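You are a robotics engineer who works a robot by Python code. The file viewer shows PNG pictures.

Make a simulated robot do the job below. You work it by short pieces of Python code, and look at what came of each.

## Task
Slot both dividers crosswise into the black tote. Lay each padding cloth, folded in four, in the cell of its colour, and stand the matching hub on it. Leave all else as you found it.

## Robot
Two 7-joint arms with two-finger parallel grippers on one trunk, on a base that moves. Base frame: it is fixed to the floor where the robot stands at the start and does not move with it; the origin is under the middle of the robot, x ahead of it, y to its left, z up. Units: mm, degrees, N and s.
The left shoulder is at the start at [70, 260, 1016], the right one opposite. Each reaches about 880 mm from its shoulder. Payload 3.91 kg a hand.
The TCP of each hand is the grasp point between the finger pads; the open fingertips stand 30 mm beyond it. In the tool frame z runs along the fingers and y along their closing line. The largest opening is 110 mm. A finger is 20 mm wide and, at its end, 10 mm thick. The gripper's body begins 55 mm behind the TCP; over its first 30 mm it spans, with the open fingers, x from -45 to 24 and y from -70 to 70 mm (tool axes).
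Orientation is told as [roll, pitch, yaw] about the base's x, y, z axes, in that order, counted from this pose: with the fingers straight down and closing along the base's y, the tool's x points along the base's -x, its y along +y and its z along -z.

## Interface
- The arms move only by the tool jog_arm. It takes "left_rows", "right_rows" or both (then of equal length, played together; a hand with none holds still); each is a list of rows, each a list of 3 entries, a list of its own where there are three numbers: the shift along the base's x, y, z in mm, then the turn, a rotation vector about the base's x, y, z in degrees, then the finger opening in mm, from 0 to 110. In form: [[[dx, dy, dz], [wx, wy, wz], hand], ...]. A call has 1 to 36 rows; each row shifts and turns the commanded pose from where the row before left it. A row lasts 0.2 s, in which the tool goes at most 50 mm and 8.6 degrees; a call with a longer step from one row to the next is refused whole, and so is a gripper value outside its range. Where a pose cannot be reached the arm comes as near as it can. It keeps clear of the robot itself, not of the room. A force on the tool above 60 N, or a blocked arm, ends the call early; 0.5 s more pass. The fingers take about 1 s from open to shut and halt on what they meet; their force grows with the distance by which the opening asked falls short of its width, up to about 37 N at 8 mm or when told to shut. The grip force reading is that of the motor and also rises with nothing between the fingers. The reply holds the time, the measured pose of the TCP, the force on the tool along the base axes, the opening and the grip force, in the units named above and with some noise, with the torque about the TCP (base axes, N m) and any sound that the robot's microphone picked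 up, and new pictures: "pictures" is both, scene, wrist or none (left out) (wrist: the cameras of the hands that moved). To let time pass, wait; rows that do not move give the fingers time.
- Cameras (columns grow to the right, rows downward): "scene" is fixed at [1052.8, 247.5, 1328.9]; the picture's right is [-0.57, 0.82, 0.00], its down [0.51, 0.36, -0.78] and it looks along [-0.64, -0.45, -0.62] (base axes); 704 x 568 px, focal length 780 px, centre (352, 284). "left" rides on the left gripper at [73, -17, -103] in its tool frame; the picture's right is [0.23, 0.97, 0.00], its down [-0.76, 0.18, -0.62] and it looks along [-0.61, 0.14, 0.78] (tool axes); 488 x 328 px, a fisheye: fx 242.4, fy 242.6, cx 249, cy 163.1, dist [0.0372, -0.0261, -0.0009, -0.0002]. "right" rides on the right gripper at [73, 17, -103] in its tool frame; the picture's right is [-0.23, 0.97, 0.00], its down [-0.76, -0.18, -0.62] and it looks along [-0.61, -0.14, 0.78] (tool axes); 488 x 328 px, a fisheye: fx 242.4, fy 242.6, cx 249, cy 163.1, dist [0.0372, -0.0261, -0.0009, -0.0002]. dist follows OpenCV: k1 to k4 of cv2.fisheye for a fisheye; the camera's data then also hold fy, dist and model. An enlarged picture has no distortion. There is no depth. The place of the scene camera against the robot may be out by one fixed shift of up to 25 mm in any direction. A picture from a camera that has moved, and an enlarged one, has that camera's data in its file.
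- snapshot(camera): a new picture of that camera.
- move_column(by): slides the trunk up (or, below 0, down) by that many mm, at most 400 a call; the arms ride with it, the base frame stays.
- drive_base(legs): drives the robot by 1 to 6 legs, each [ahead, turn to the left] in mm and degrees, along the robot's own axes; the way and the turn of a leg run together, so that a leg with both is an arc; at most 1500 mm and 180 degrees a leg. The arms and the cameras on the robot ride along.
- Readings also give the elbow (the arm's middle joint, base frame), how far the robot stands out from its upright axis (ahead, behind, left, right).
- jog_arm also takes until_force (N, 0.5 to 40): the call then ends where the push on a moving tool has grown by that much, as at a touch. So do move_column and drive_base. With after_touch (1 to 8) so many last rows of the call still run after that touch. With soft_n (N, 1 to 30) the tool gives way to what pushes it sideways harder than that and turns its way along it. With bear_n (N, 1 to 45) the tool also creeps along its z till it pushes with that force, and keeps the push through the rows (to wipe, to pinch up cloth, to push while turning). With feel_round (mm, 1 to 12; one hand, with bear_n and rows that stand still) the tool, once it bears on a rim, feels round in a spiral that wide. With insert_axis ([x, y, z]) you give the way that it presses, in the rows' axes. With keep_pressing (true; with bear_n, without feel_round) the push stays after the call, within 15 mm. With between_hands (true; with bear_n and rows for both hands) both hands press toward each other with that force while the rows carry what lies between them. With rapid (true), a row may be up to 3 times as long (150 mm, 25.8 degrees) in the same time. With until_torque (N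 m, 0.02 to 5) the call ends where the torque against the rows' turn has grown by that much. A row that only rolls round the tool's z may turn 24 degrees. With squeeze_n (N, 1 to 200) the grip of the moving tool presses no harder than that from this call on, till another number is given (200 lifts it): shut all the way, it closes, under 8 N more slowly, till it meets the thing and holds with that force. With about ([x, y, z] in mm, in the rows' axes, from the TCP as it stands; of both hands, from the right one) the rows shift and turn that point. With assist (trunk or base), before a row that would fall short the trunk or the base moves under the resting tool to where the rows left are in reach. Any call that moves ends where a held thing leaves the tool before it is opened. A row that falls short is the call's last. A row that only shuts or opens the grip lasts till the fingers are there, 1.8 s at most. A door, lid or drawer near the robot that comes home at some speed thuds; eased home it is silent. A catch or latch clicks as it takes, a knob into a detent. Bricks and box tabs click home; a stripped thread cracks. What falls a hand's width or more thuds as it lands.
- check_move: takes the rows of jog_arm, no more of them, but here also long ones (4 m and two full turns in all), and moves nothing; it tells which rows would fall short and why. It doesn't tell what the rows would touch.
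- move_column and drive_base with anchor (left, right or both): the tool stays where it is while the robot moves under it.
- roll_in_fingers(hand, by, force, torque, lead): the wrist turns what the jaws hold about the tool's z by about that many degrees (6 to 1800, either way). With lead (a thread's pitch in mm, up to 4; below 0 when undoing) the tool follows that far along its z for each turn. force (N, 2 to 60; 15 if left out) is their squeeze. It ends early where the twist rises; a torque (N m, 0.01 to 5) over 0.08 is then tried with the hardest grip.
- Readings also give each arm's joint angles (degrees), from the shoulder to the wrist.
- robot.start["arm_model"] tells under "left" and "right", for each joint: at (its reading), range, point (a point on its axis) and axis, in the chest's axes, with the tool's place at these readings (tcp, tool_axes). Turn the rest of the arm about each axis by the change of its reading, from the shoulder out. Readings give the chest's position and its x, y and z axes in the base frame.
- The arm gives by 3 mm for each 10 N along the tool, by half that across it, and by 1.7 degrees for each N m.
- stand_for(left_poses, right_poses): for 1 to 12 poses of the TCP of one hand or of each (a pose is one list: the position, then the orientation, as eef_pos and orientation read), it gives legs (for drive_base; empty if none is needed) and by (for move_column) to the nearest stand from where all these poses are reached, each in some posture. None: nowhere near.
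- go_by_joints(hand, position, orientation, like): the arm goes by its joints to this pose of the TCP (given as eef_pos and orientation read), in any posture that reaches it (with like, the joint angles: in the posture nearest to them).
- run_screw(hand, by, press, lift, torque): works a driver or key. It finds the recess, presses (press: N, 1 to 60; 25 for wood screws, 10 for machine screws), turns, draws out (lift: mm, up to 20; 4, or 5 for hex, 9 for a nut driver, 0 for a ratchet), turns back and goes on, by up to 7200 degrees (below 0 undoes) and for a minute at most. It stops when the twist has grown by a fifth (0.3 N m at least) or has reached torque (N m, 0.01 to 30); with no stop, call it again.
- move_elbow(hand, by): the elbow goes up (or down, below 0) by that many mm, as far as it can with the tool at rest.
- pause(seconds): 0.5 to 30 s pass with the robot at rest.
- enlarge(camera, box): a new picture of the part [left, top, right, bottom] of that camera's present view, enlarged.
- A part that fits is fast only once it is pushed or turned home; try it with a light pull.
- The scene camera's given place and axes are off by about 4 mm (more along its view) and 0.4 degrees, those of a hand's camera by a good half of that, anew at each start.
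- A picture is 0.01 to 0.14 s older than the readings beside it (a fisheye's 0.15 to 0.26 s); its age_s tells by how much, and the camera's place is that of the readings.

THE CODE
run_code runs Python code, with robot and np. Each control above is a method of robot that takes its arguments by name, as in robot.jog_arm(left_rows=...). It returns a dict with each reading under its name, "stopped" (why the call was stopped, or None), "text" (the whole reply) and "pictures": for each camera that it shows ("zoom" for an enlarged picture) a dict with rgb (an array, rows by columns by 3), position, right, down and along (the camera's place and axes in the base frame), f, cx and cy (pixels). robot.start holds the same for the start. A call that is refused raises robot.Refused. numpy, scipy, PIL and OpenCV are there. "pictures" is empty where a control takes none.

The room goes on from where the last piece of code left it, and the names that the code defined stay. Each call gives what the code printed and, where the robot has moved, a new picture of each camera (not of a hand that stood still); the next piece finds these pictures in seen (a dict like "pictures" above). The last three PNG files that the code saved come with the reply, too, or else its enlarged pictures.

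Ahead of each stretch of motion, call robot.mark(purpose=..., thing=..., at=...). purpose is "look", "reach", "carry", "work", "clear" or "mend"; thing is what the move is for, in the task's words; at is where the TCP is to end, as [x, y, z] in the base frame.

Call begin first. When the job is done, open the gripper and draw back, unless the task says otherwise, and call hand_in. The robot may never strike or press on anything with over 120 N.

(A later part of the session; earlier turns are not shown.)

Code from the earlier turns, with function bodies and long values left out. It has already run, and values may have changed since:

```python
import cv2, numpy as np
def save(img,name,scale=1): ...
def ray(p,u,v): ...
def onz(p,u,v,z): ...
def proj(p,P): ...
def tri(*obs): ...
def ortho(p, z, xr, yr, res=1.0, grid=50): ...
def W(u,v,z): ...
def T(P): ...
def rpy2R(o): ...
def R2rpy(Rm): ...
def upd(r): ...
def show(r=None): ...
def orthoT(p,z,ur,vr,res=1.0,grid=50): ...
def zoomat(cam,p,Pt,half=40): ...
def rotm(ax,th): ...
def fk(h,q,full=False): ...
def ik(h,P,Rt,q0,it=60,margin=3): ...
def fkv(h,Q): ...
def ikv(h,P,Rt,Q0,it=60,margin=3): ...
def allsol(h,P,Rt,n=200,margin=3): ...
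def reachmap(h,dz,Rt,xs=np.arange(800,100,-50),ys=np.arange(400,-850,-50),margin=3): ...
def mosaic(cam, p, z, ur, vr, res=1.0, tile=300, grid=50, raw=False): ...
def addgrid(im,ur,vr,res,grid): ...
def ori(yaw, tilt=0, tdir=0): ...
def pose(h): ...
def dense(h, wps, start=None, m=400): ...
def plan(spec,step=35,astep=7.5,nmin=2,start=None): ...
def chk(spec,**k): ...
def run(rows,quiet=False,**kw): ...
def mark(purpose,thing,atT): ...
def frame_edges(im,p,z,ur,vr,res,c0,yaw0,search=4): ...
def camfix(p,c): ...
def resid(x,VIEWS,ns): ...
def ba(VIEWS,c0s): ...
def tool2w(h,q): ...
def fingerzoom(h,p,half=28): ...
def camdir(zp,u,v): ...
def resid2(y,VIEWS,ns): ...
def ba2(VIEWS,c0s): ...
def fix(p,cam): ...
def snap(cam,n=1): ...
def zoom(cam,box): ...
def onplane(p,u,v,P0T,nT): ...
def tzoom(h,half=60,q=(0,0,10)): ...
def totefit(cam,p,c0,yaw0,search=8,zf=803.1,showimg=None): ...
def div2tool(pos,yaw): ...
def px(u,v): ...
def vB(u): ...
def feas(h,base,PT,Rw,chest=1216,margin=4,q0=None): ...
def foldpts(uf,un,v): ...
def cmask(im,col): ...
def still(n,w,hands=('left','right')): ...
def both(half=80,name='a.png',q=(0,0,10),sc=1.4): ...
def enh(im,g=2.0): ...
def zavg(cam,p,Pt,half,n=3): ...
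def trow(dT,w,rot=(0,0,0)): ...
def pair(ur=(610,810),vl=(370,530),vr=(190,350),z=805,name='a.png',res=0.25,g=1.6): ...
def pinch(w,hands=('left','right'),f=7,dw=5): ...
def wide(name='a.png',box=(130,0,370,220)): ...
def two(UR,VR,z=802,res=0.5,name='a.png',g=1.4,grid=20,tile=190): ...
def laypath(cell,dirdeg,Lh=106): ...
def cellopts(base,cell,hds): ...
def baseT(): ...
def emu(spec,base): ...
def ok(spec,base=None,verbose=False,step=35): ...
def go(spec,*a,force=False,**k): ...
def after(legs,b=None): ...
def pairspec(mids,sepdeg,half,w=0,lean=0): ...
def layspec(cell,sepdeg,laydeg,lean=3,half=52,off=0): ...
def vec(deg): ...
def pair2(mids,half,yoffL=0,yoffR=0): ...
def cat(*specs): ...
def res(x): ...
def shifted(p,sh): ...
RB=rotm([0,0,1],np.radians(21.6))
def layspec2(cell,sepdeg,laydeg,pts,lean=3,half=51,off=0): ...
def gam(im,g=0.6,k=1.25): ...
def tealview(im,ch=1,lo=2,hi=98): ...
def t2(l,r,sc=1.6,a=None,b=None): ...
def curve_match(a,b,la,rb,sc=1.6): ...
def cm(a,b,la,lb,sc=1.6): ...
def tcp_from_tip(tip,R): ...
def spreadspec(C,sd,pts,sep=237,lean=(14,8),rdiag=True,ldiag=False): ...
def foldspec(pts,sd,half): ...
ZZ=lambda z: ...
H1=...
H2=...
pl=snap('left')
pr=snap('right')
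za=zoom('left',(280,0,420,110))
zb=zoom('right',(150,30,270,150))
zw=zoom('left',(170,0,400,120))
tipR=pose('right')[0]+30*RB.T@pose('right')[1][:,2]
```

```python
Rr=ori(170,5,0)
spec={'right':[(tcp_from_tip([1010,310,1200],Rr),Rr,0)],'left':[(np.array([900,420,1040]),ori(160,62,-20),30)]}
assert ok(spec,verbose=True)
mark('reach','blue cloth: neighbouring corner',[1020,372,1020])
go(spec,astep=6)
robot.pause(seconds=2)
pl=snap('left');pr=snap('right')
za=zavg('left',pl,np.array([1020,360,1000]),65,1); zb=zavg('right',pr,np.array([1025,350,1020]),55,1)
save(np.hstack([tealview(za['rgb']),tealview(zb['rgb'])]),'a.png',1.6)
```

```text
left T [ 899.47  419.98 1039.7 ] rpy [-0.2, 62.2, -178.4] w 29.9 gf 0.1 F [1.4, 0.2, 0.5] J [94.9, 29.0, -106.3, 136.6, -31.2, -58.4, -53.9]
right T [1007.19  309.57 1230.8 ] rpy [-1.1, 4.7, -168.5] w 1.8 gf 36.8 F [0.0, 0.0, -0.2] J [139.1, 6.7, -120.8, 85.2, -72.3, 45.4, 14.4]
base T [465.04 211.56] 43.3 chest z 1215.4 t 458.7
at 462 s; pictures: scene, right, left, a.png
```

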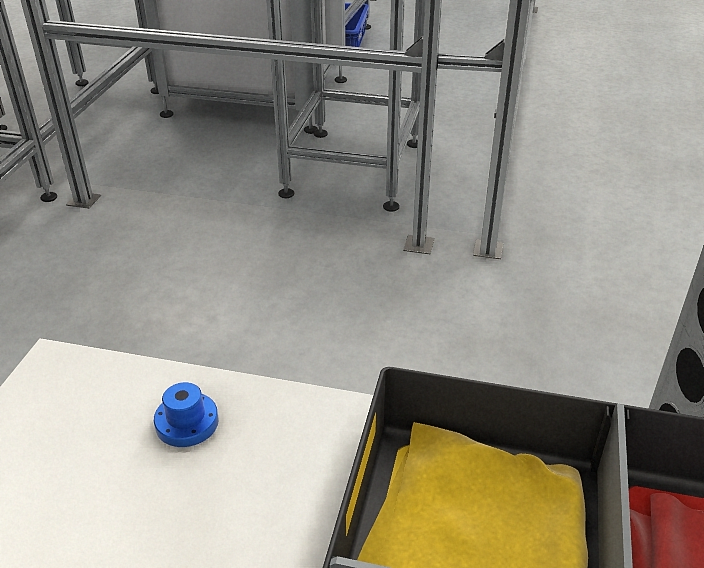

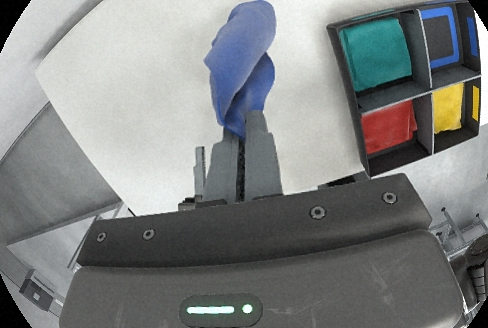

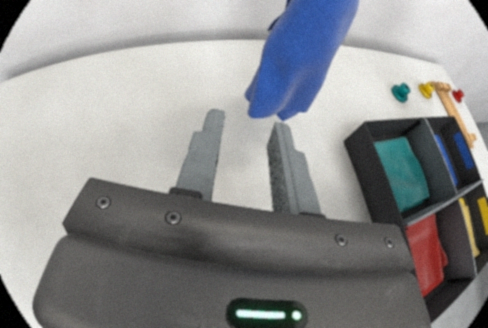

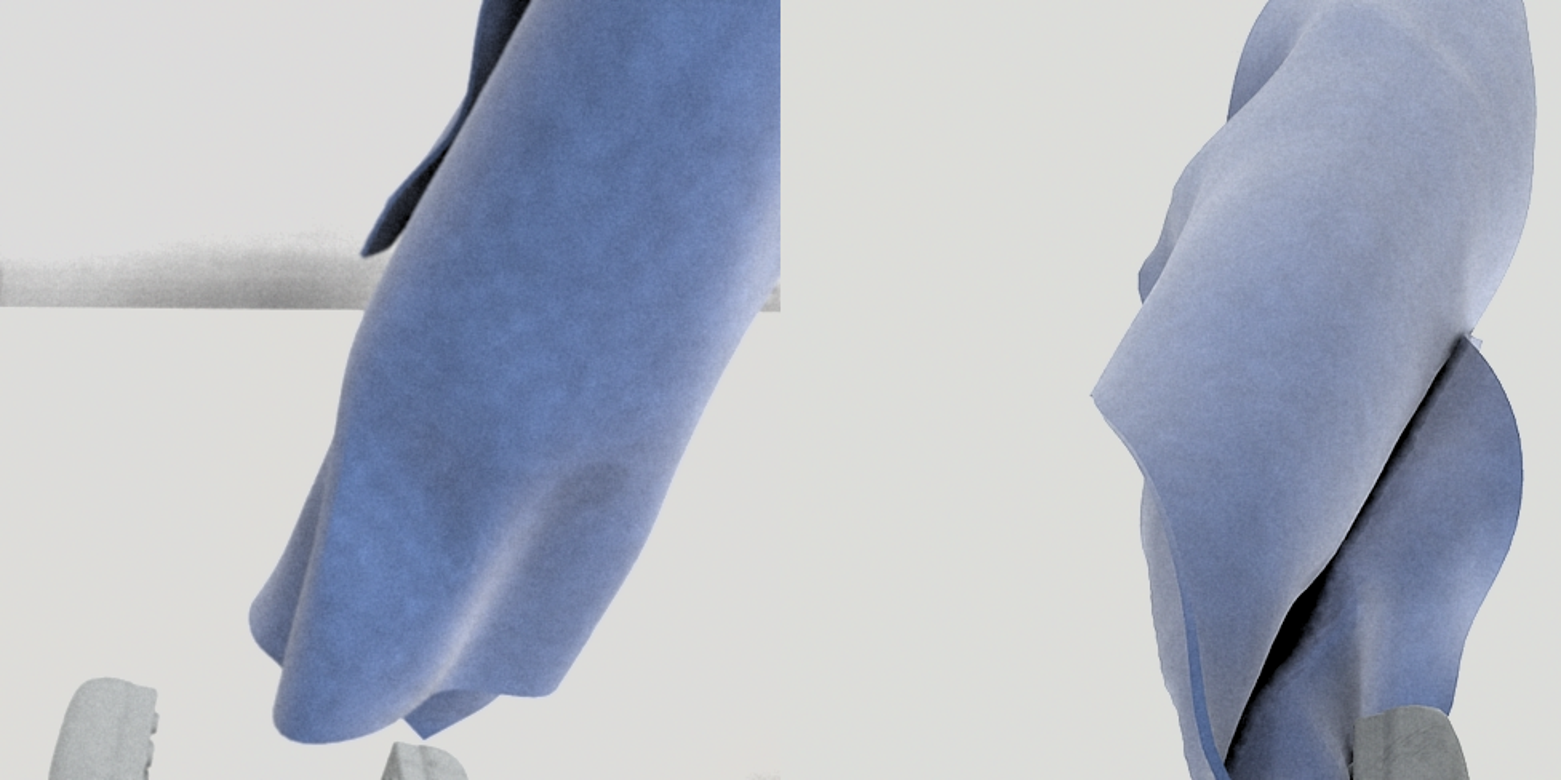

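```python
for r_ in ((1092,396),(1140,285),(1143,475),(1175,185)):
    print(r_,t2((361,257),r_),t2((388,205),r_),t2((460,110),r_))
for z in (1000,1015,1030): 
    X=onz(za,361/1.6,257/1.6,z); print(z,np.round(T(X)),np.round(proj(zb,X)*1.6)+[781,0])
print(T(za['position']),T(zb['position']))
```

```text
(1092, 396) (array([1041.3,  365. , 1015.2]), [array([-12.5,  -8.6]), array([12.8,  2.2])]) (array([1042.1,  362.3, 1025. ]), [array([-12.8,  -9. ]), array([13.1,  2.2])]) (array([1042.5,  356. , 1042.7]), [array([-18.3, -13.6]), array([18.8,  3.5])])
(1140, 285) (array([1058.3,  351.8,  999.7]), [array([-0.5, -0.3]), array([0.5, 0.1])]) (array([1058.6,  349.3, 1011. ]), [array([-0.7, -0.5]), array([0.8, 0.1])]) (array([1058.1,  343.2, 1031.2]), [array([-6.4, -4.5]), array([7.1, 1.3])])
(1143, 475) (array([1026.5,  365.7, 1022.8]), [array([5.1, 3.2]), array([-4.8, -0.7])]) (array([1027.6,  363.2, 1031.8]), [array([4.8, 3.1]), array([-4.5, -0.7])]) (array([1028.9,  357.2, 1048. ]), [array([-0.9, -0.6]), array([0.8, 0.1])])
(1175, 185) (array([1074. ,  340.7,  986.3]), [array([6.8, 4.1]), array([-8. , -1.5])]) (array([1073.7,  338.4,  998.9]), [array([6.5, 4.1]), array([-7.7, -1.5])]) (array([1072.2,  332.5, 1021.3]), [array([0.7, 0.5]), array([-0.9, -0.2])])
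1000 [1058.  352. 1000.] [1142.  287.]
1015 [1038.  362. 1015.] [1133.  408.]
1030 [1018.  372. 1030.] [1124.  529.]
[ 852.07  454.68 1155.54] [1068.37  278.32 1339.59]
at 462 s; pictures: none, as the robot has not moved
```

```python
za0=za
spec={'left':[(np.array([985,432,1045]),ori(130,62,-50),28)]}
assert ok(spec,verbose=True)
go(spec,step=25)
robot.pause(seconds=1)
pl=snap('left')
za=zavg('left',pl,np.array([1035,355,1015]),70,2)
save(tealview(za['rgb']),'a.png',1.6)
for z in (995,1005,1015,1025): 
    X=onz(za0,361/1.6,257/1.6,z); print(z,np.round(T(X)),np.round(proj(za,X)*1.6))
```

```text
left T [ 985.29  431.38 1045.3 ] rpy [0.0, 61.9, 151.7] w 27.0 gf 0.0 F [1.0, 0.3, 0.5] J [89.5, 34.0, -99.4, 107.9, -18.9, -3.4, -91.9]
right T [1007.34  309.94 1230.5 ] rpy [-1.1, 4.7, -168.5] w 1.8 gf 36.9 F [0.1, -0.2, 0.0] J [138.8, 6.8, -120.7, 85.4, -72.2, 45.1, 14.6]
base T [465.04 211.56] 43.3 chest z 1217.3 t 464.5
995 [1064.  349.  995.] [271. 411.]
1005 [1051.  355. 1005.] [302. 433.]
1015 [1038.  362. 1015.] [338. 457.]
1025 [1025.  368. 1025.] [378. 485.]
at 466 s; pictures: scene, left, a.png
```

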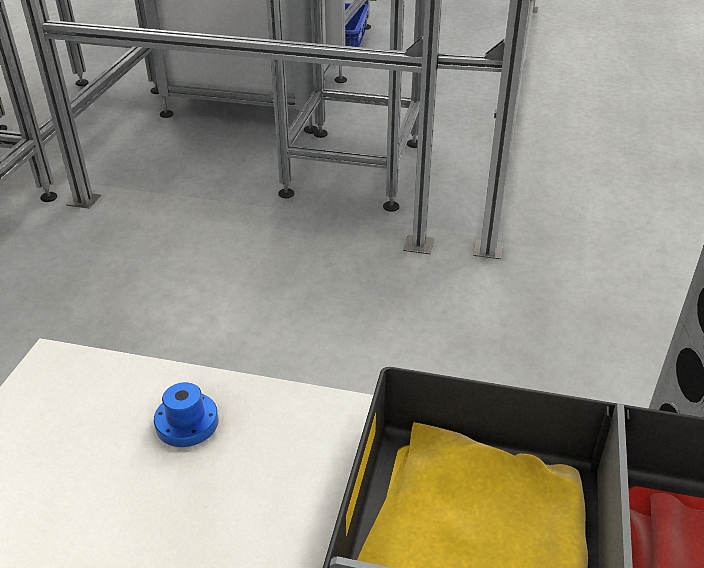

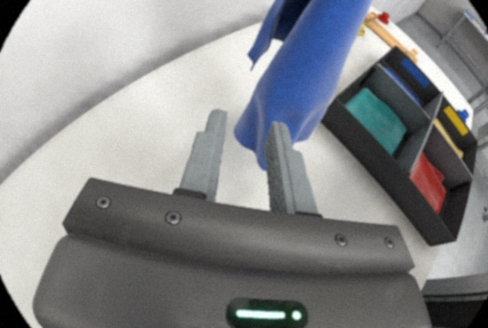

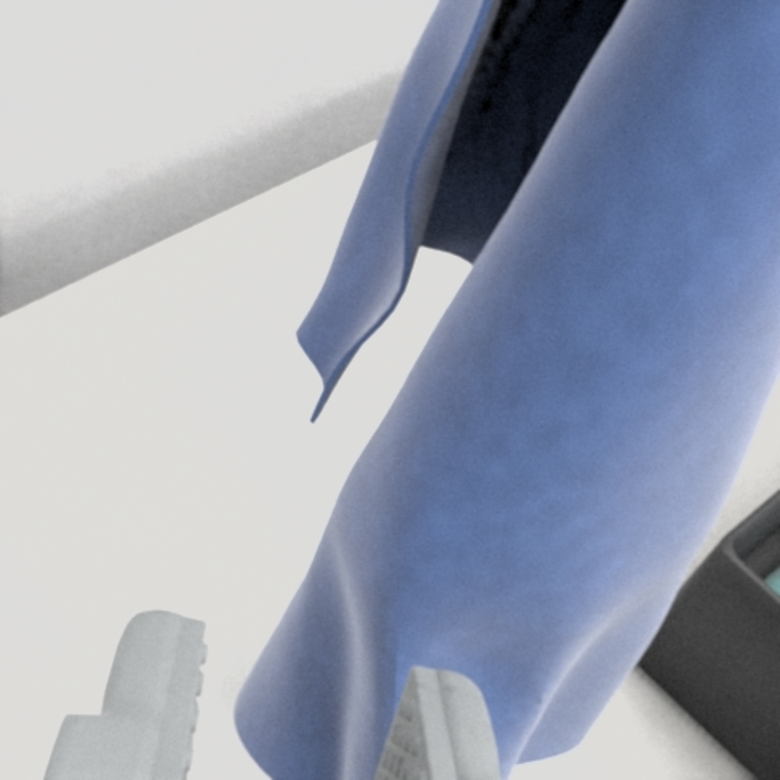

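```python
X,e=tri((za0,361/1.6,257/1.6),(za,312/1.6,421/1.6)); Q=T(X); print('Q',Q,e)
cm(za0,za,[(385,205),(420,170),(460,110),(475,50)],[(312,421),(328,385),(355,350),(395,305),(408,260),(410,190),(440,110),(490,0)])
cm(za0,za,[(385,250)],[(312,421),(324,385),(298,335)])
for z in (1000,1010,1020): print(z,np.round(T(onz(za,298/1.6,335/1.6,z))),np.round(T(onz(za,324/1.6,385/1.6,z))),np.round(T(onz(za,400/1.6,395/1.6,z))))
print(T(za['position']))
```

```text
Q [1050.56  354.65 1006.62] [array([ 3.3, -3.2]), array([-2.3,  4.2])]
(385, 205) [327. 387.] 0.1 [1049.3  354.4 1017.4]
(420, 170) [358. 347.] 0.1 [1048.5  349.9 1024.9]
(460, 110) [399. 291.] 0.1 [1045.5  347.6 1037.7]
(475, 50) [409. 238.] 0.1 [1046.7  348.  1046.7]
(385, 250) [315. 411.] 0.0 [1053.9  349.  1004.7]
1000 [1073.  334. 1000.] [1061.  339. 1000.] [1050.  327. 1000.]
1010 [1066.  343. 1010.] [1055.  348. 1010.] [1045.  337. 1010.]
1020 [1059.  353. 1020.] [1048.  357. 1020.] [1039.  346. 1020.]
[ 961.88  484.39 1161.34]
at 466 s; pictures: none, as the robot has not moved
```

```python
tau,td=65,-56
f=np.r_[np.sin(np.radians(tau))*vec(td)[:2],-np.cos(np.radians(tau))]
R=ori(180+td,tau,td); tipQ=Q+19*vec(-52)+[0,0,10]+1.5*vec(34); gr=tipQ-30*f; pre=gr-35*f
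spec={'left':[(pre,R,22),(gr,R,22)]}
assert ok(spec,verbose=True); print(pre,gr)
go(spec,step=14)
robot.pause(seconds=0.6)
za=zoom('left',(190,50,310,170)); save(tealview(za['rgb']),'a.png',1.6)
print(np.round(proj(za,W(*Q))*1.6))
```

```text
[1030.56  389.36 1044.09] [1048.29  363.06 1029.3 ]
left T [1048.52  363.97 1028.9 ] rpy [0.1, 65.1, 145.5] w 23.9 gf 0.1 F [0.9, 0.4, 0.1] J [85.4, 20.4, -98.1, 90.2, -15.9, 5.5, -97.3]
right T [1007.47  310.   1230.5 ] rpy [-1.1, 4.7, -168.5] w 1.8 gf 37.2 F [0.0, -0.1, -0.1] J [138.8, 6.8, -120.7, 85.4, -72.2, 45.1, 14.6]
base T [465.04 211.56] 43.3 chest z 1217.3 t 467.8
[359. 726.]
at 469 s; pictures: scene, left, a.png
```

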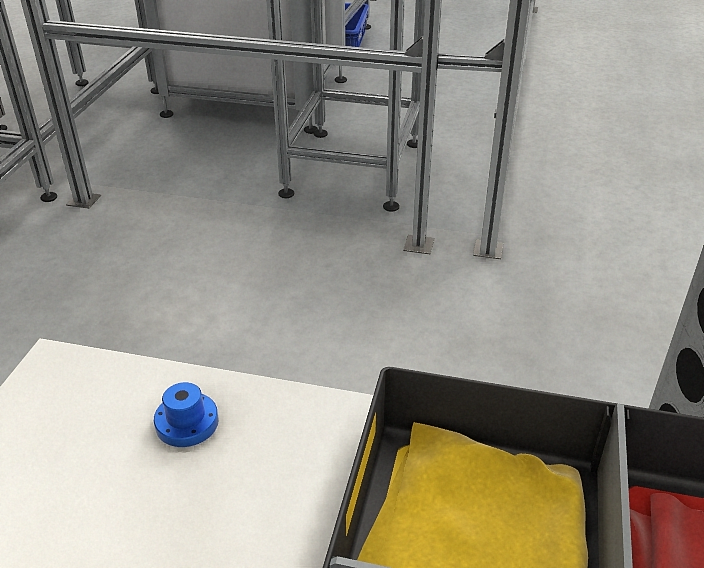

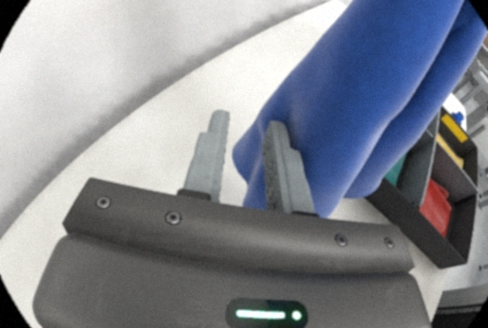

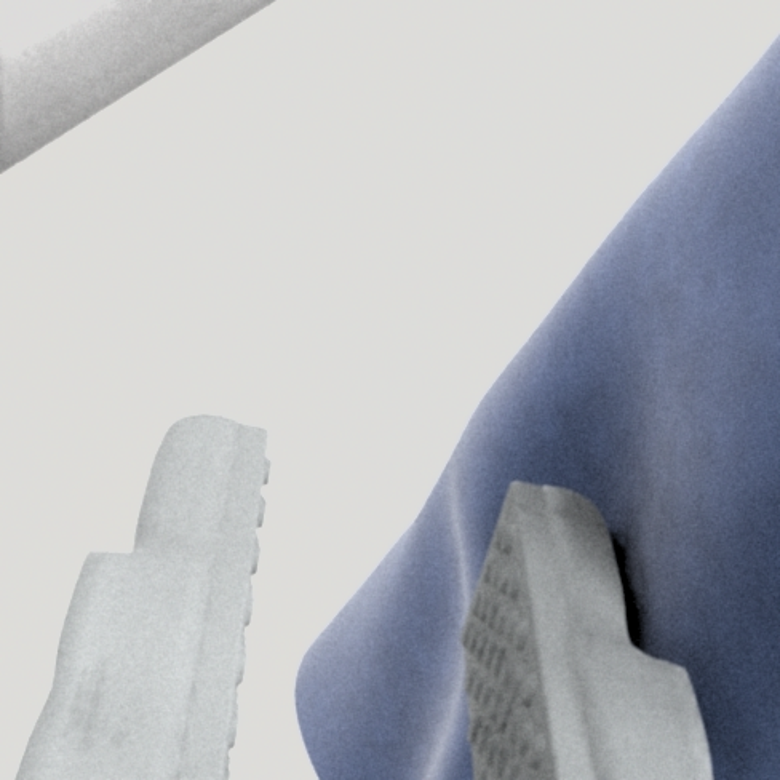

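```python
zb=zoom('right',(140,0,340,170)); 
mark('mend','blue cloth: neighbouring corner',[1030,410,1050])
go({'left':[(pre,R,22),(np.array([1040,425,1050]),ori(105,62,-75),24)]},step=16)
robot.pause(seconds=2)
pl=snap('left');pr=snap('right')
za=zavg('left',pl,np.array([1040,350,1015]),80,1); zb2=zoom('right',(140,0,340,170))
save(np.hstack([tealview(za['rgb']),tealview(zb2['rgb'])]),'a.png',1.6); save(tealview(zb['rgb']),'b.png',1.3)
print(np.round(proj(za,W(*Q))*1.6))
```

```text
left T [1039.73  424.89 1050.4 ] rpy [-0.5, 62.0, 125.9] w 23.9 gf 0.1 F [1.0, -0.4, 0.2] J [91.8, 21.3, -102.2, 76.4, -21.8, 38.2, -108.3]
right T [1007.41  310.13 1230.5 ] rpy [-1.1, 4.8, -168.5] w 1.8 gf 36.8 F [-0.2, -0.1, -0.2] J [138.9, 6.8, -120.7, 85.4, -72.2, 45.1, 14.6]
base T [465.04 211.56] 43.3 chest z 1217.4 t 472.3
[306. 466.]
at 476 s; pictures: scene, left, a.png, b.png
```

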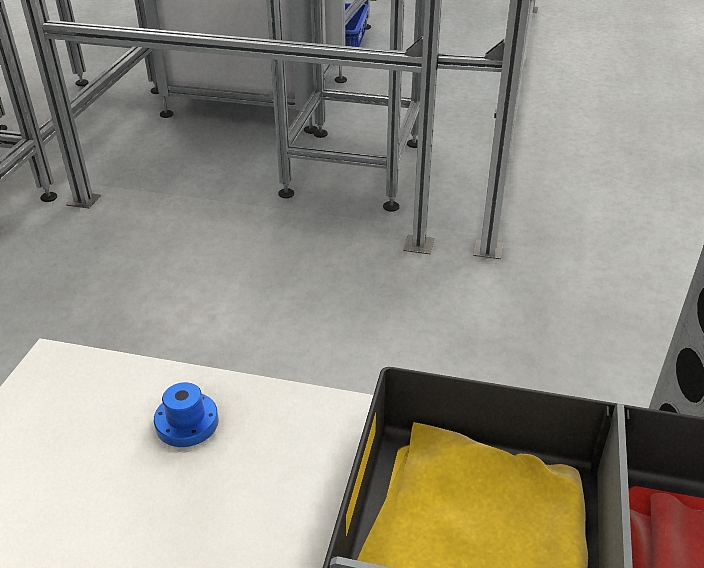

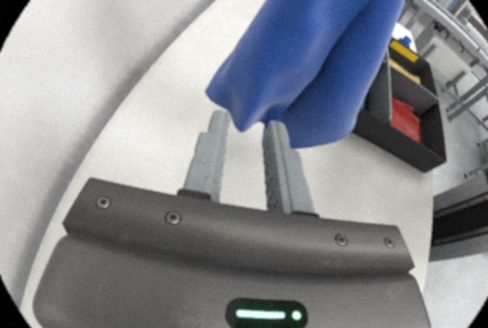

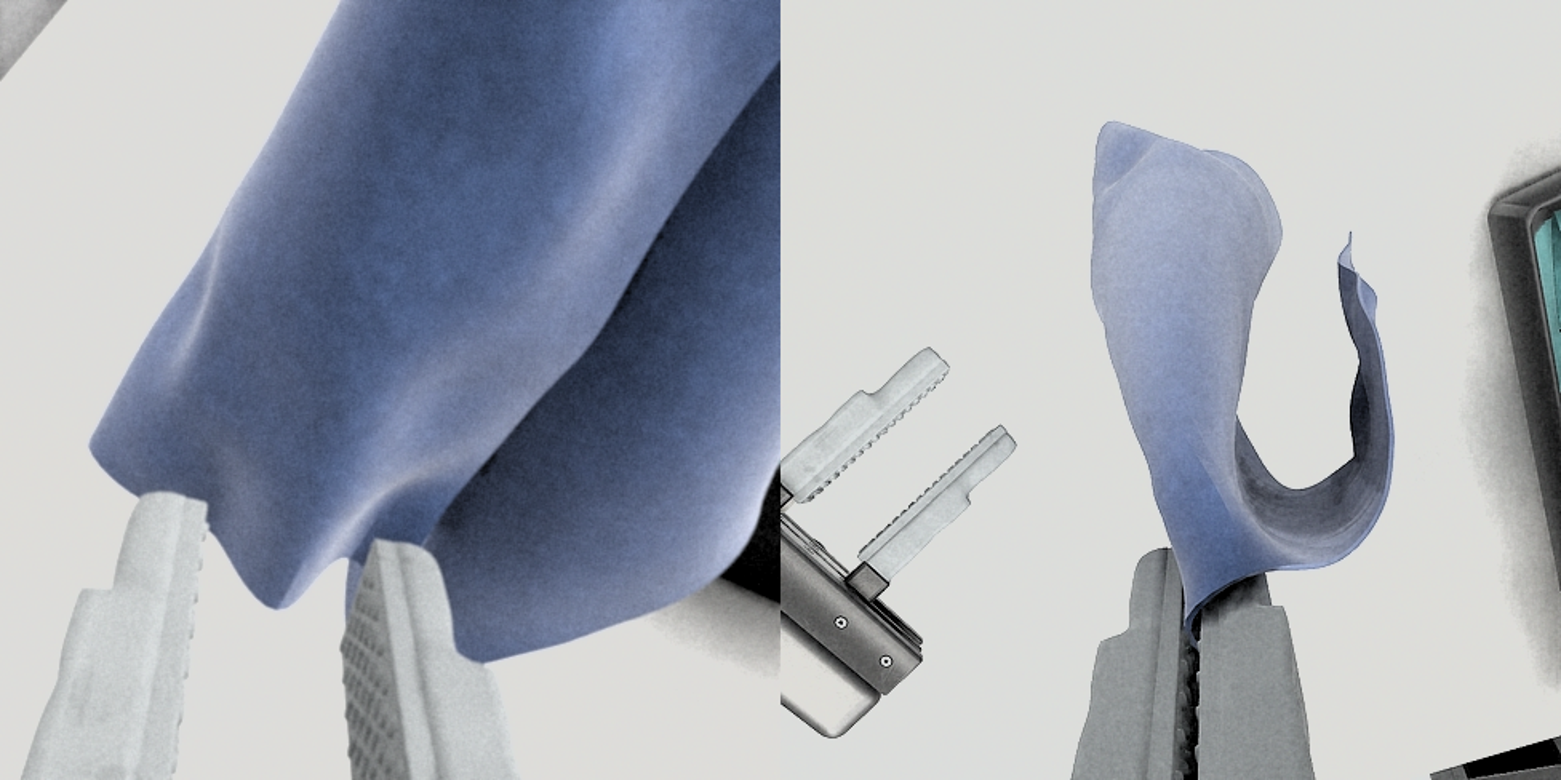

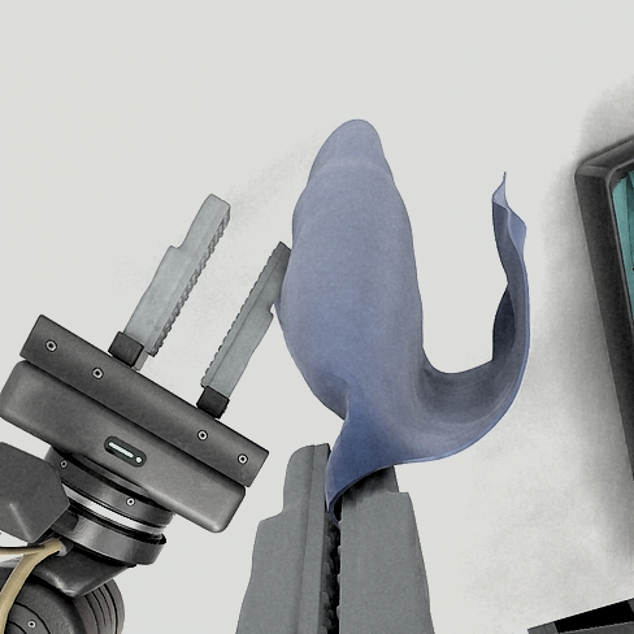

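```python
tipR=pose('right')[0]+30*RB.T@pose('right')[1][:,2]
for z in (980,1000,1020): 
    X=T(onz(zb2,(1350-781)/1.6,232/1.6,z)); print(z,np.round(X),np.round(np.linalg.norm(X-tipR)))
Rr=ori(295,5,125)
spec={'right':[(tcp_from_tip([1010,310,1200],ori(230,5,60)),ori(230,5,60),0),(tcp_from_tip([1010,310,1200],Rr),Rr,0)],
      'left':[(np.array([1020,455,1055]),ori(110,62,-70),28),(np.array([1005,455,1055]),ori(112,62,-68),28)]}
print(ok(spec,verbose=True))
```

```text
980 [1039.  245.  980.] 232.0
1000 [1040.  247. 1000.] 213.0
1020 [1042.  249. 1020.] 193.0
True
at 478 s; pictures: scene
```

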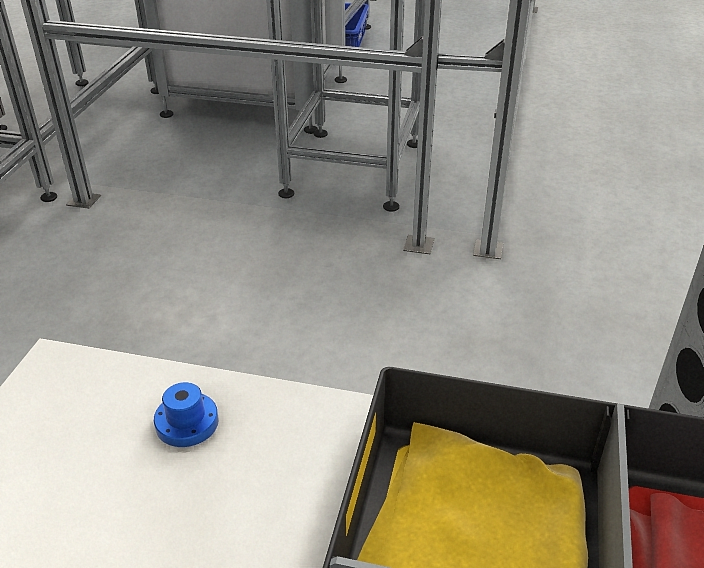

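```python
mark('reach','blue cloth: neighbouring corner',[1044,380,1020])
go(spec,astep=6)
robot.pause(seconds=2.5)
pl=snap('left');pr=snap('right')
za=zavg('left',pl,np.array([1035,350,1005]),75,1); zb=zoom('right',(140,0,340,170))
save(np.hstack([tealview(za['rgb']),tealview(zb['rgb'])]),'a.png',1.6)
```

```text
left T [1004.52  454.96 1054.1 ] rpy [-0.3, 62.0, 133.5] w 27.0 gf 0.0 F [0.8, 0.4, 0.3] J [92.6, 31.0, -102.1, 90.7, -19.9, 27.0, -103.2]
right T [1011.82  307.41 1229.8 ] rpy [-0.7, 4.9, -43.3] w 1.8 gf 36.6 F [-0.1, 0.0, -0.1] J [141.9, 7.3, -131.5, 85.0, -55.7, 55.9, -106.1]
base T [465.08 211.66] 43.3 chest z 1216.3 t 483.3
at 487 s; pictures: scene, right, left, a.png
```

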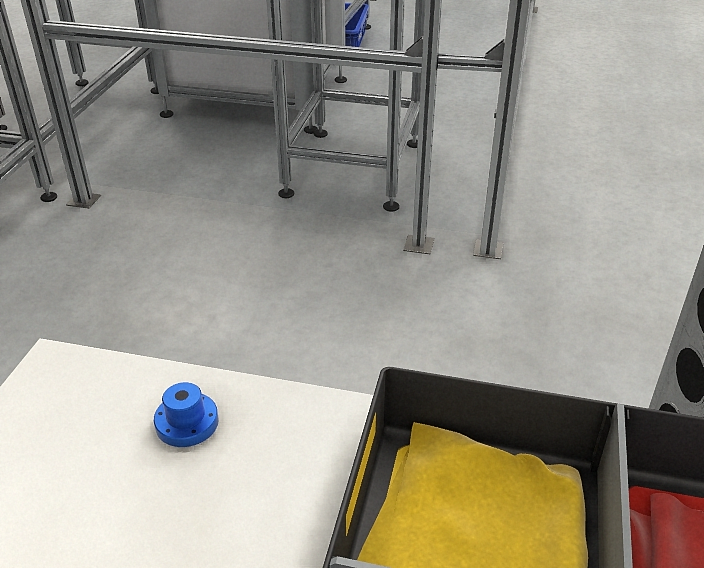

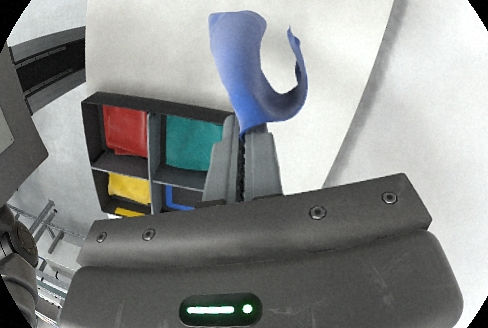

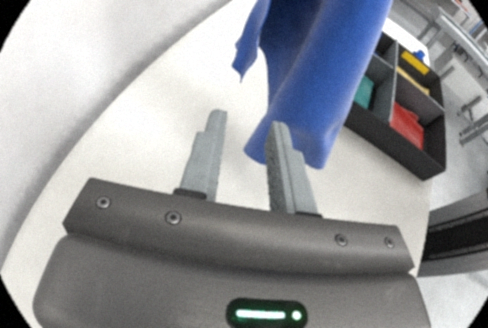

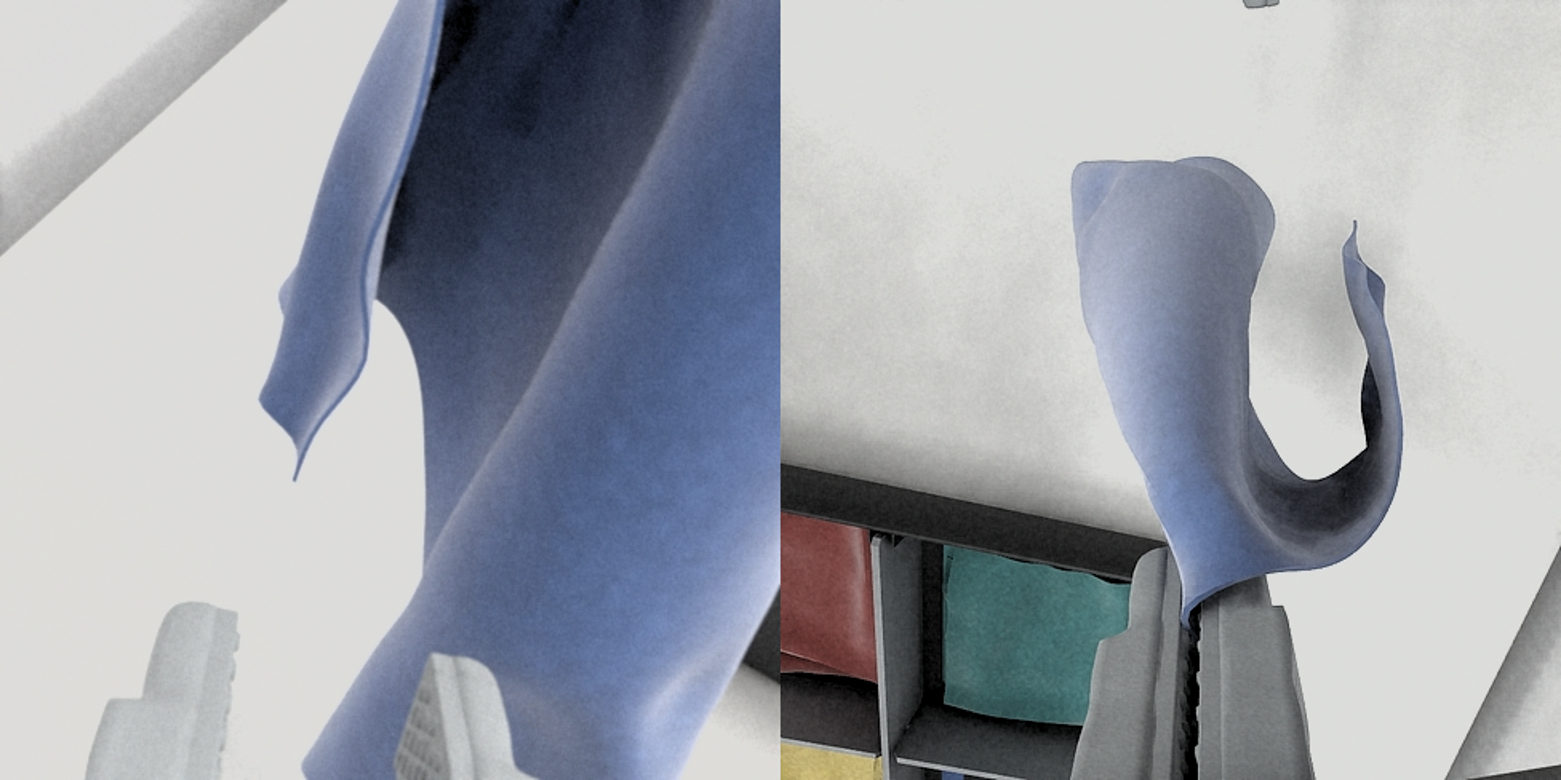

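```python
Qv,e=t2((295,481),(1355,221)); print(Qv,e)
print('bump',t2((260,400),(1385,285)), t2((363,365),(1343,250)))
for z in (880,930,1000,1030,1060): print(z,np.round(T(onz(zb,(1275-781)/1.6,215/1.6,z))),np.round(T(onz(zb,(1250-781)/1.6,300/1.6,z))),np.round(T(onz(zb,(1240-781)/1.6,170/1.6,z))),np.round(T(onz(zb,(1215-781)/1.6,160/1.6,z))))
print(T(zb['position']),T(za['position']))
```

```text
[1045.1  375.1 1013.2] [array([-3.1, -1.7]), array([-1.9, -0.1])]
bump (array([1062.9,  357.7, 1009.4]), [array([-3.8, -2.1]), array([-2.4, -0. ])]) (array([1040.6,  366.3, 1038.6]), [array([-2.7, -1.5]), array([-1.6, -0.1])])
880 [1023.  369.  880.] [1020.  329.  880.] [1001.  384.  880.] [988. 385. 880.]
930 [1021.  370.  930.] [1018.  334.  930.] [1002.  383.  930.] [990. 384. 930.]
1000 [1018.  371. 1000.] [1016.  341. 1000.] [1002.  381. 1000.] [ 992.  382. 1000.]
1030 [1017.  371. 1030.] [1014.  344. 1030.] [1002.  381. 1030.] [ 993.  382. 1030.]
1060 [1015.  371. 1060.] [1013.  347. 1060.] [1002.  380. 1060.] [ 994.  381. 1060.]
[1002.8   374.73 1339.11] [ 998.29  512.24 1170.43]
at 487 s; pictures: none, as the robot has not moved
```

```python
Q=Qv.copy()
for z in (900,950,1000,1030,1060): print(z,np.round(proj(za,W(*T(onz(zb,(1275-781)/1.6,215/1.6,z))))*1.6),np.round(proj(za,W(*T(onz(zb,(1250-781)/1.6,300/1.6,z))))*1.6))
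tau,td=65,-82
f=np.r_[np.sin(np.radians(tau))*vec(td)[:2],-np.cos(np.radians(tau))]
R=ori(180+td,tau,td); tipQ=Q+17*vec(td)+[0,0,10]+4.5*vec(td+90); gr=tipQ-30*f; pre=gr-36*f
spec={'left':[(pre,R,22),(gr,R,22)]}
print(ok(spec,verbose=True),pre,gr)
```

```text
900 [301. 765.] [368. 680.]
950 [342. 686.] [409. 602.]
1000 [400. 573.] [467. 491.]
1030 [448. 479.] [515. 399.]
1060 [513. 353.] [580. 276.]
True [1043.6   418.13 1051.09] [1048.14  385.82 1035.88]
at 487 s; pictures: scene
```

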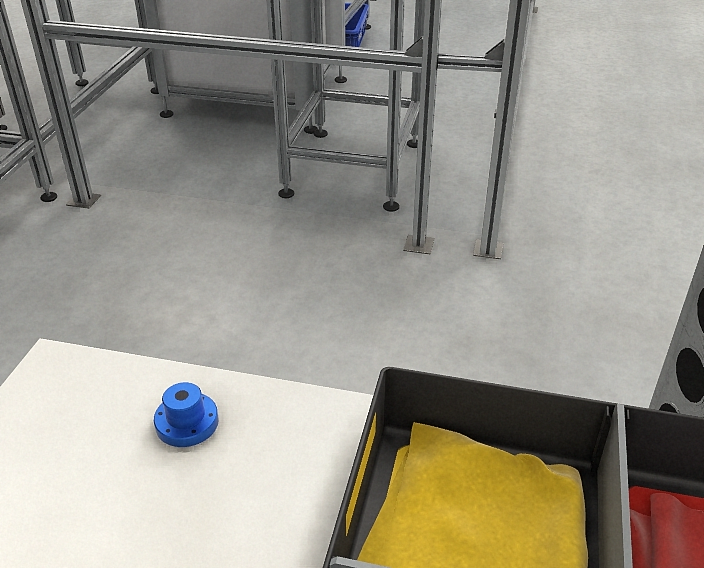

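```python
go(spec,step=16)
robot.pause(seconds=0.6)
za=zoom('left',(190,50,310,170)); zb=zoom('right',(230,0,330,100)); save(np.hstack([tealview(za['rgb']),tealview(zb['rgb'])]),'a.png',1.5)
```

```text
left T [1048.46  385.29 1035.8 ] rpy [0.6, 65.1, 120.1] w 22.1 gf 0.1 F [1.3, 0.1, 0.6] J [89.7, 14.4, -104.0, 68.1, -18.3, 46.3, -110.2]
right T [1012.01  307.34 1229.5 ] rpy [-0.7, 4.9, -43.3] w 1.8 gf 36.8 F [-0.2, 0.1, -0.2] J [141.8, 7.3, -131.5, 85.0, -55.7, 55.9, -106.0]
base T [465.04 211.56] 43.3 chest z 1216.3 t 488.7
at 490 s; pictures: scene, left, a.png
```

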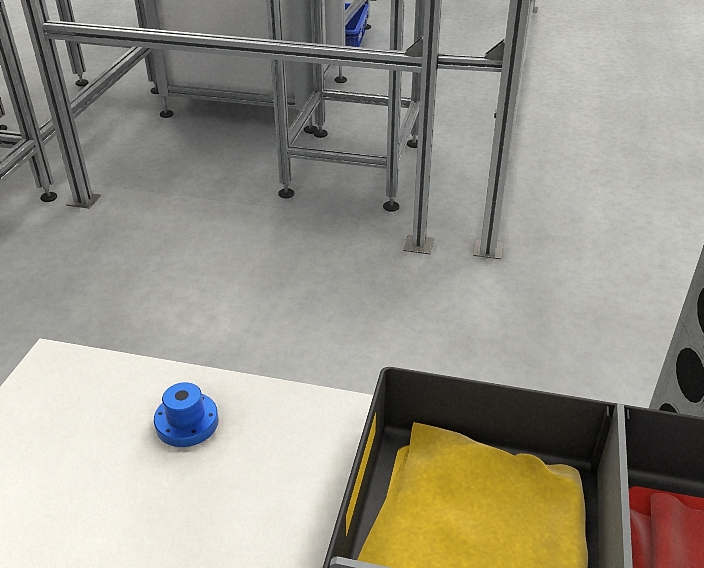

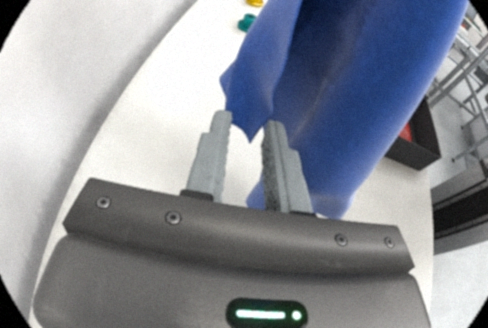

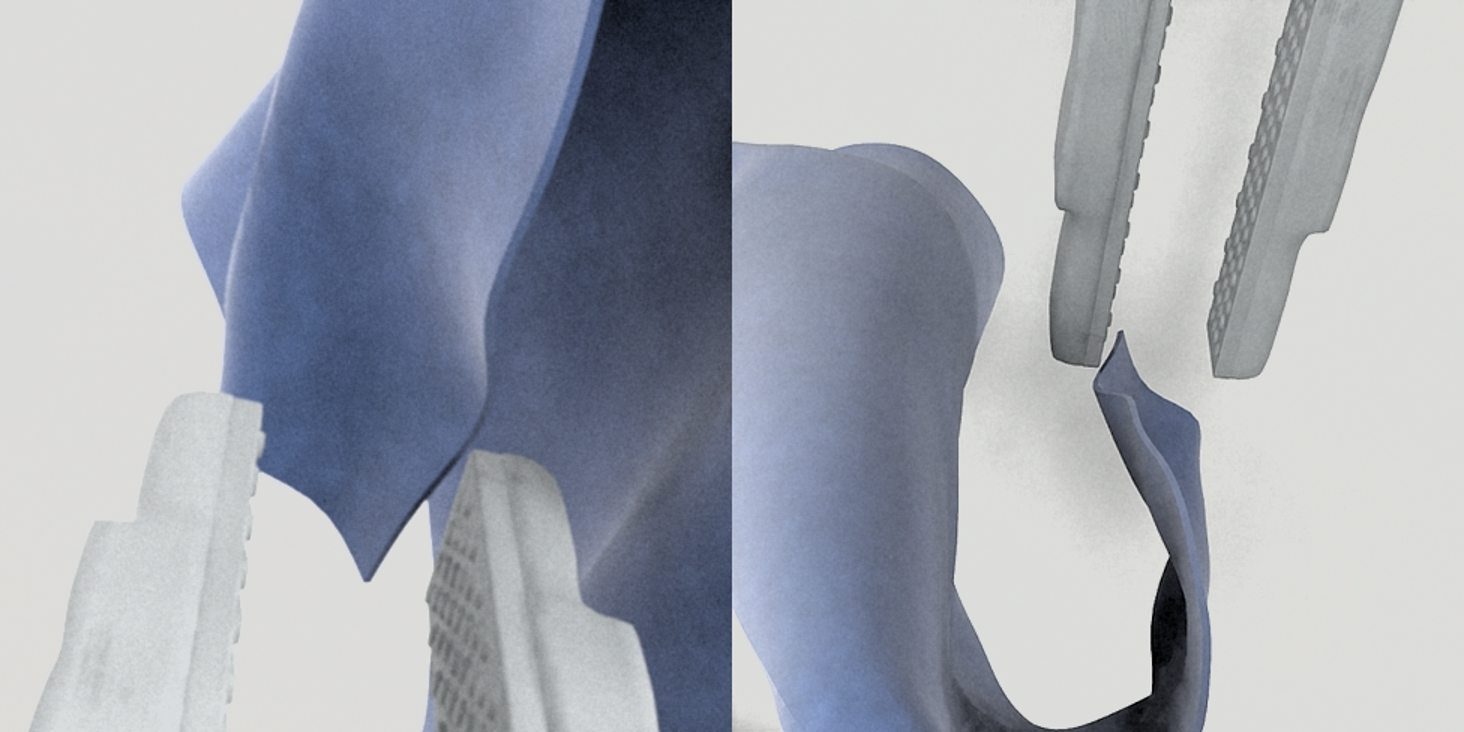

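```python
gr2=gr+11*vec(td)-3.5*vec(td+90)+[0,0,-4]
go({'left':[(gr-3.5*vec(td+90)+[0,0,-3],R,25),(gr2,R,25)]},step=6)
robot.pause(seconds=0.7)
za=zoom('left',(190,50,310,170)); zb=zoom('right',(230,0,330,100)); save(np.hstack([tealview(za['rgb']),tealview(zb['rgb'])]),'a.png',1.5)
```

```text
left T [1046.07  374.62 1031.8 ] rpy [0.5, 65.0, 120.0] w 25.0 gf 0.1 F [0.8, 0.3, 0.8] J [89.2, 13.9, -103.8, 69.1, -18.1, 44.6, -110.0]
right T [1011.95  307.47 1229.5 ] rpy [-0.7, 4.9, -43.3] w 1.8 gf 36.7 F [-0.2, 0.0, 0.0] J [141.8, 7.3, -131.5, 85.0, -55.7, 55.9, -106.0]
base T [465.08 211.66] 43.3 chest z 1216.3 t 491.2
at 492 s; pictures: scene, left, a.png
```

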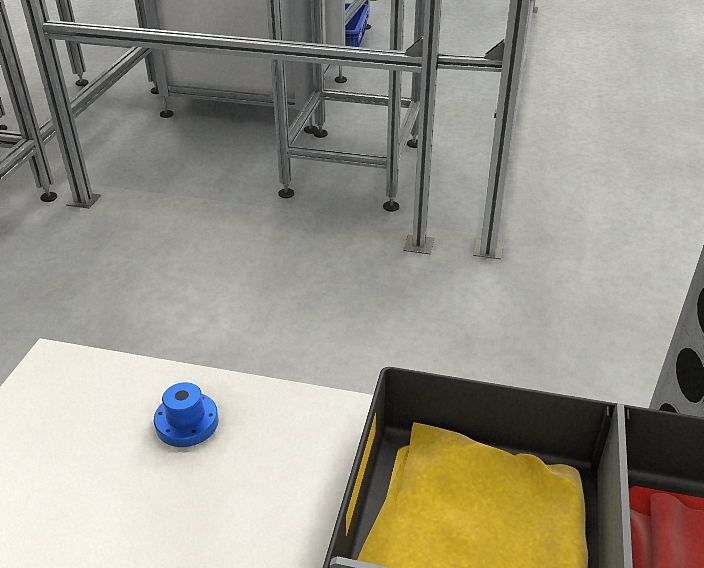

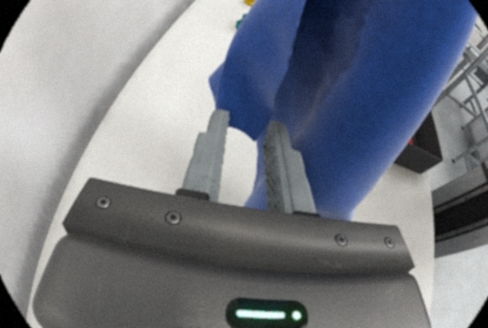

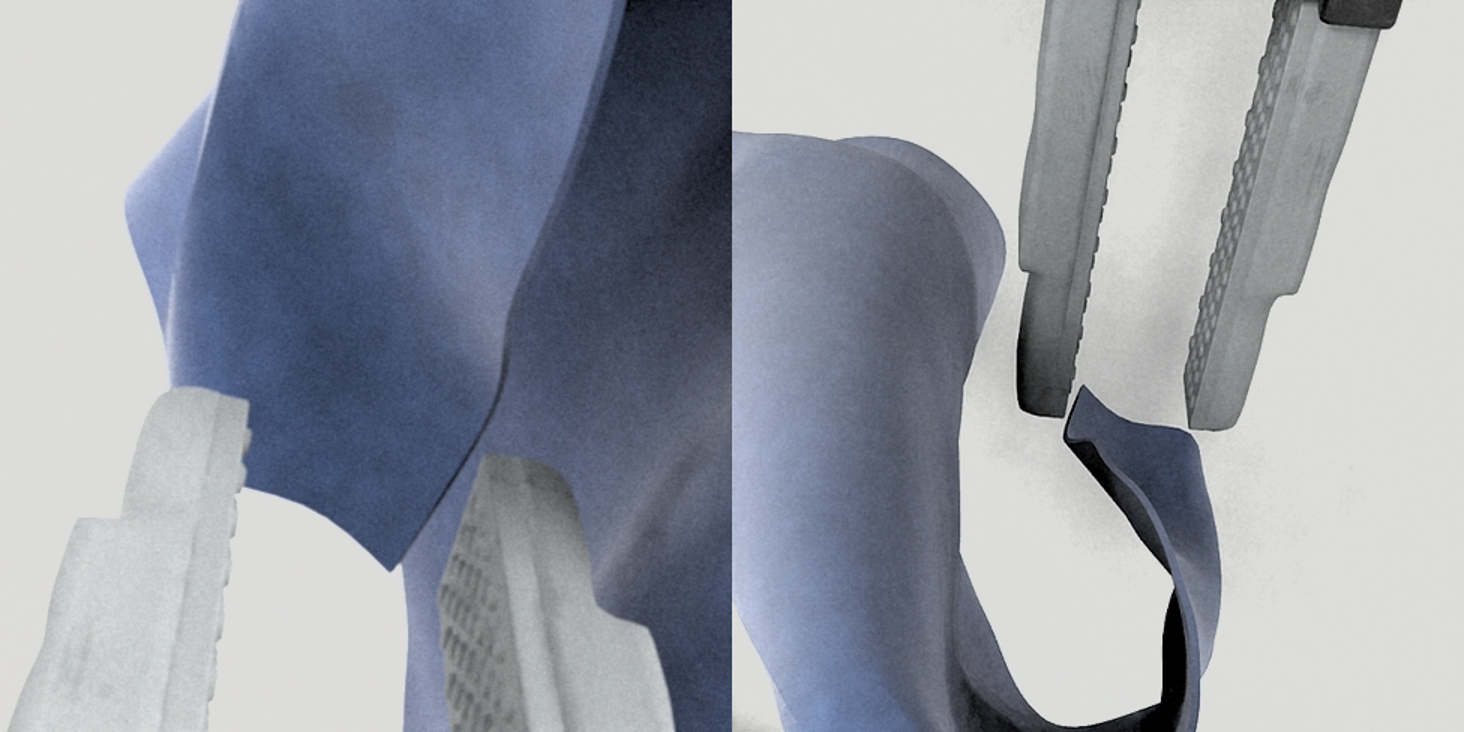

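```python
gr3=gr2+8.5*vec(td+90)
go({'left':[(gr3,R,44)]},step=4)
robot.pause(seconds=1.5)
za=zoom('left',(180,40,320,180)); zb=zoom('right',(230,0,330,100)); save(np.hstack([tealview(za['rgb']),tealview(zb['rgb'])]),'a.png',1.5)
```

```text
left T [1054.42  376.16 1032.1 ] rpy [-0.5, 65.0, 119.1] w 43.7 gf 0.0 F [1.1, 0.0, 0.4] J [89.2, 12.8, -104.1, 66.5, -17.9, 46.0, -110.4]
right T [1012.04  307.43 1229.4 ] rpy [-0.7, 4.9, -43.3] w 1.8 gf 37.0 F [-0.1, -0.1, -0.4] J [141.8, 7.3, -131.5, 85.0, -55.7, 55.9, -106.0]
base T [465.08 211.66] 43.3 chest z 1216.3 t 492.8
at 495 s; pictures: scene, left, a.png
```

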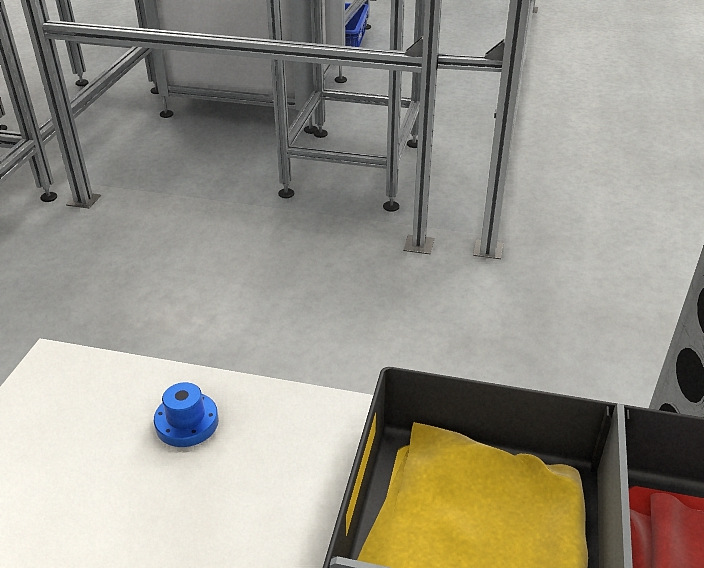

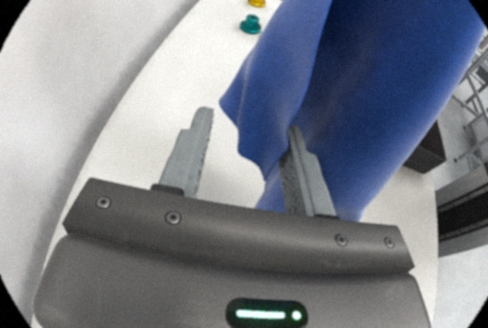

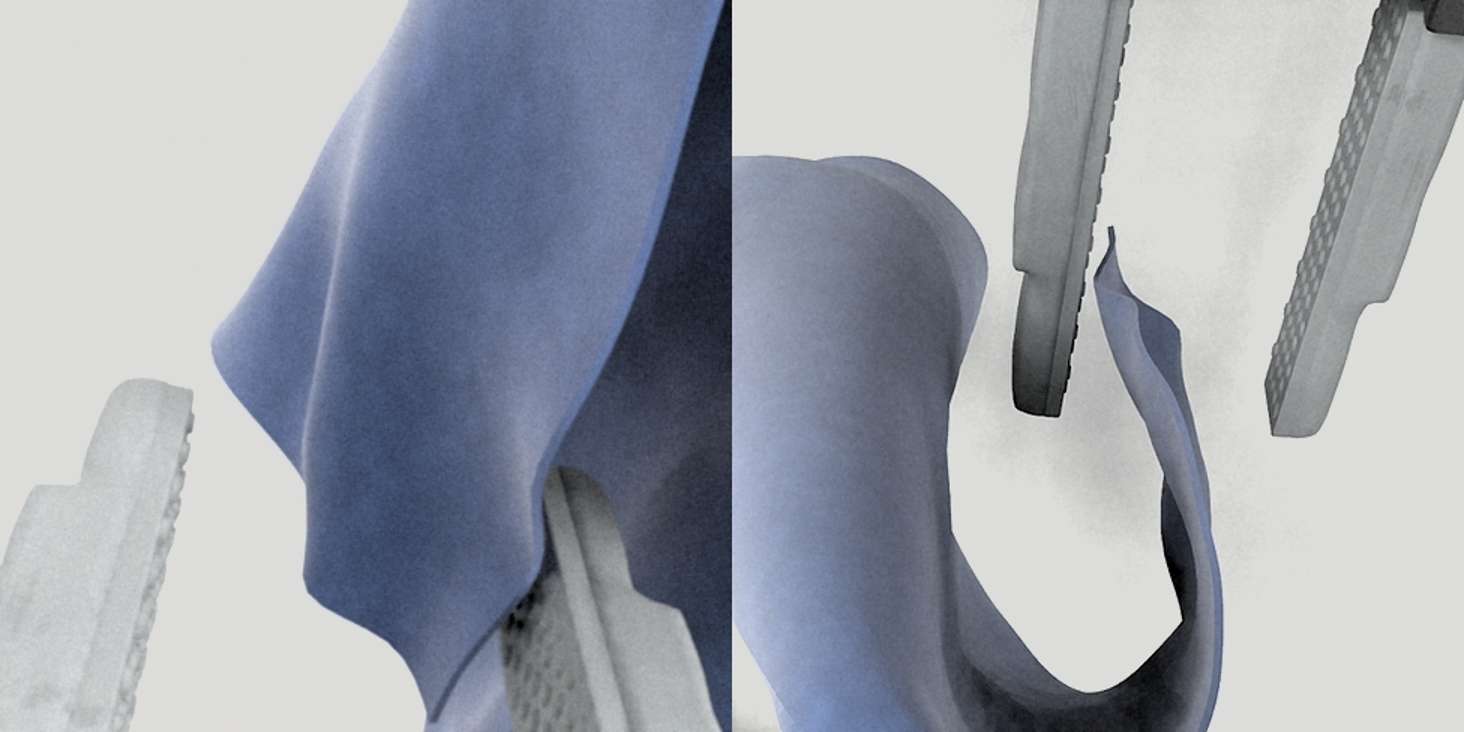

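```python
gr4=gr3-8*vec(td)-7*vec(td+90)
mark('work','blue cloth: take the second corner',gr4)
go({'left':[(gr4,R,28)]},step=6,quiet=True)
r=run(still(0,[12,0,0],('left',)))
robot.pause(seconds=0.5)
za=zoom('left',(180,40,320,180)); zb=zoom('right',(230,0,330,100)); save(np.hstack([tealview(za['rgb']),tealview(zb['rgb'])]),'a.png',1.5)
```

```text
left T [1047.27  382.   1031.6 ] rpy [-0.5, 65.0, 119.2] w 1.8 gf 36.9 F [1.3, -0.1, 0.3] J [89.3, 14.4, -104.1, 68.7, -17.9, 45.3, -110.5]
right T [1011.95  307.47 1229.5 ] rpy [-0.7, 4.9, -43.3] w 1.8 gf 36.6 F [-0.1, -0.2, -0.4] J [141.8, 7.3, -131.5, 85.0, -55.7, 55.9, -106.0]
base T [465.08 211.66] 43.3 chest z 1216.3 t 498.0
at 499 s; pictures: scene, left, a.png
```

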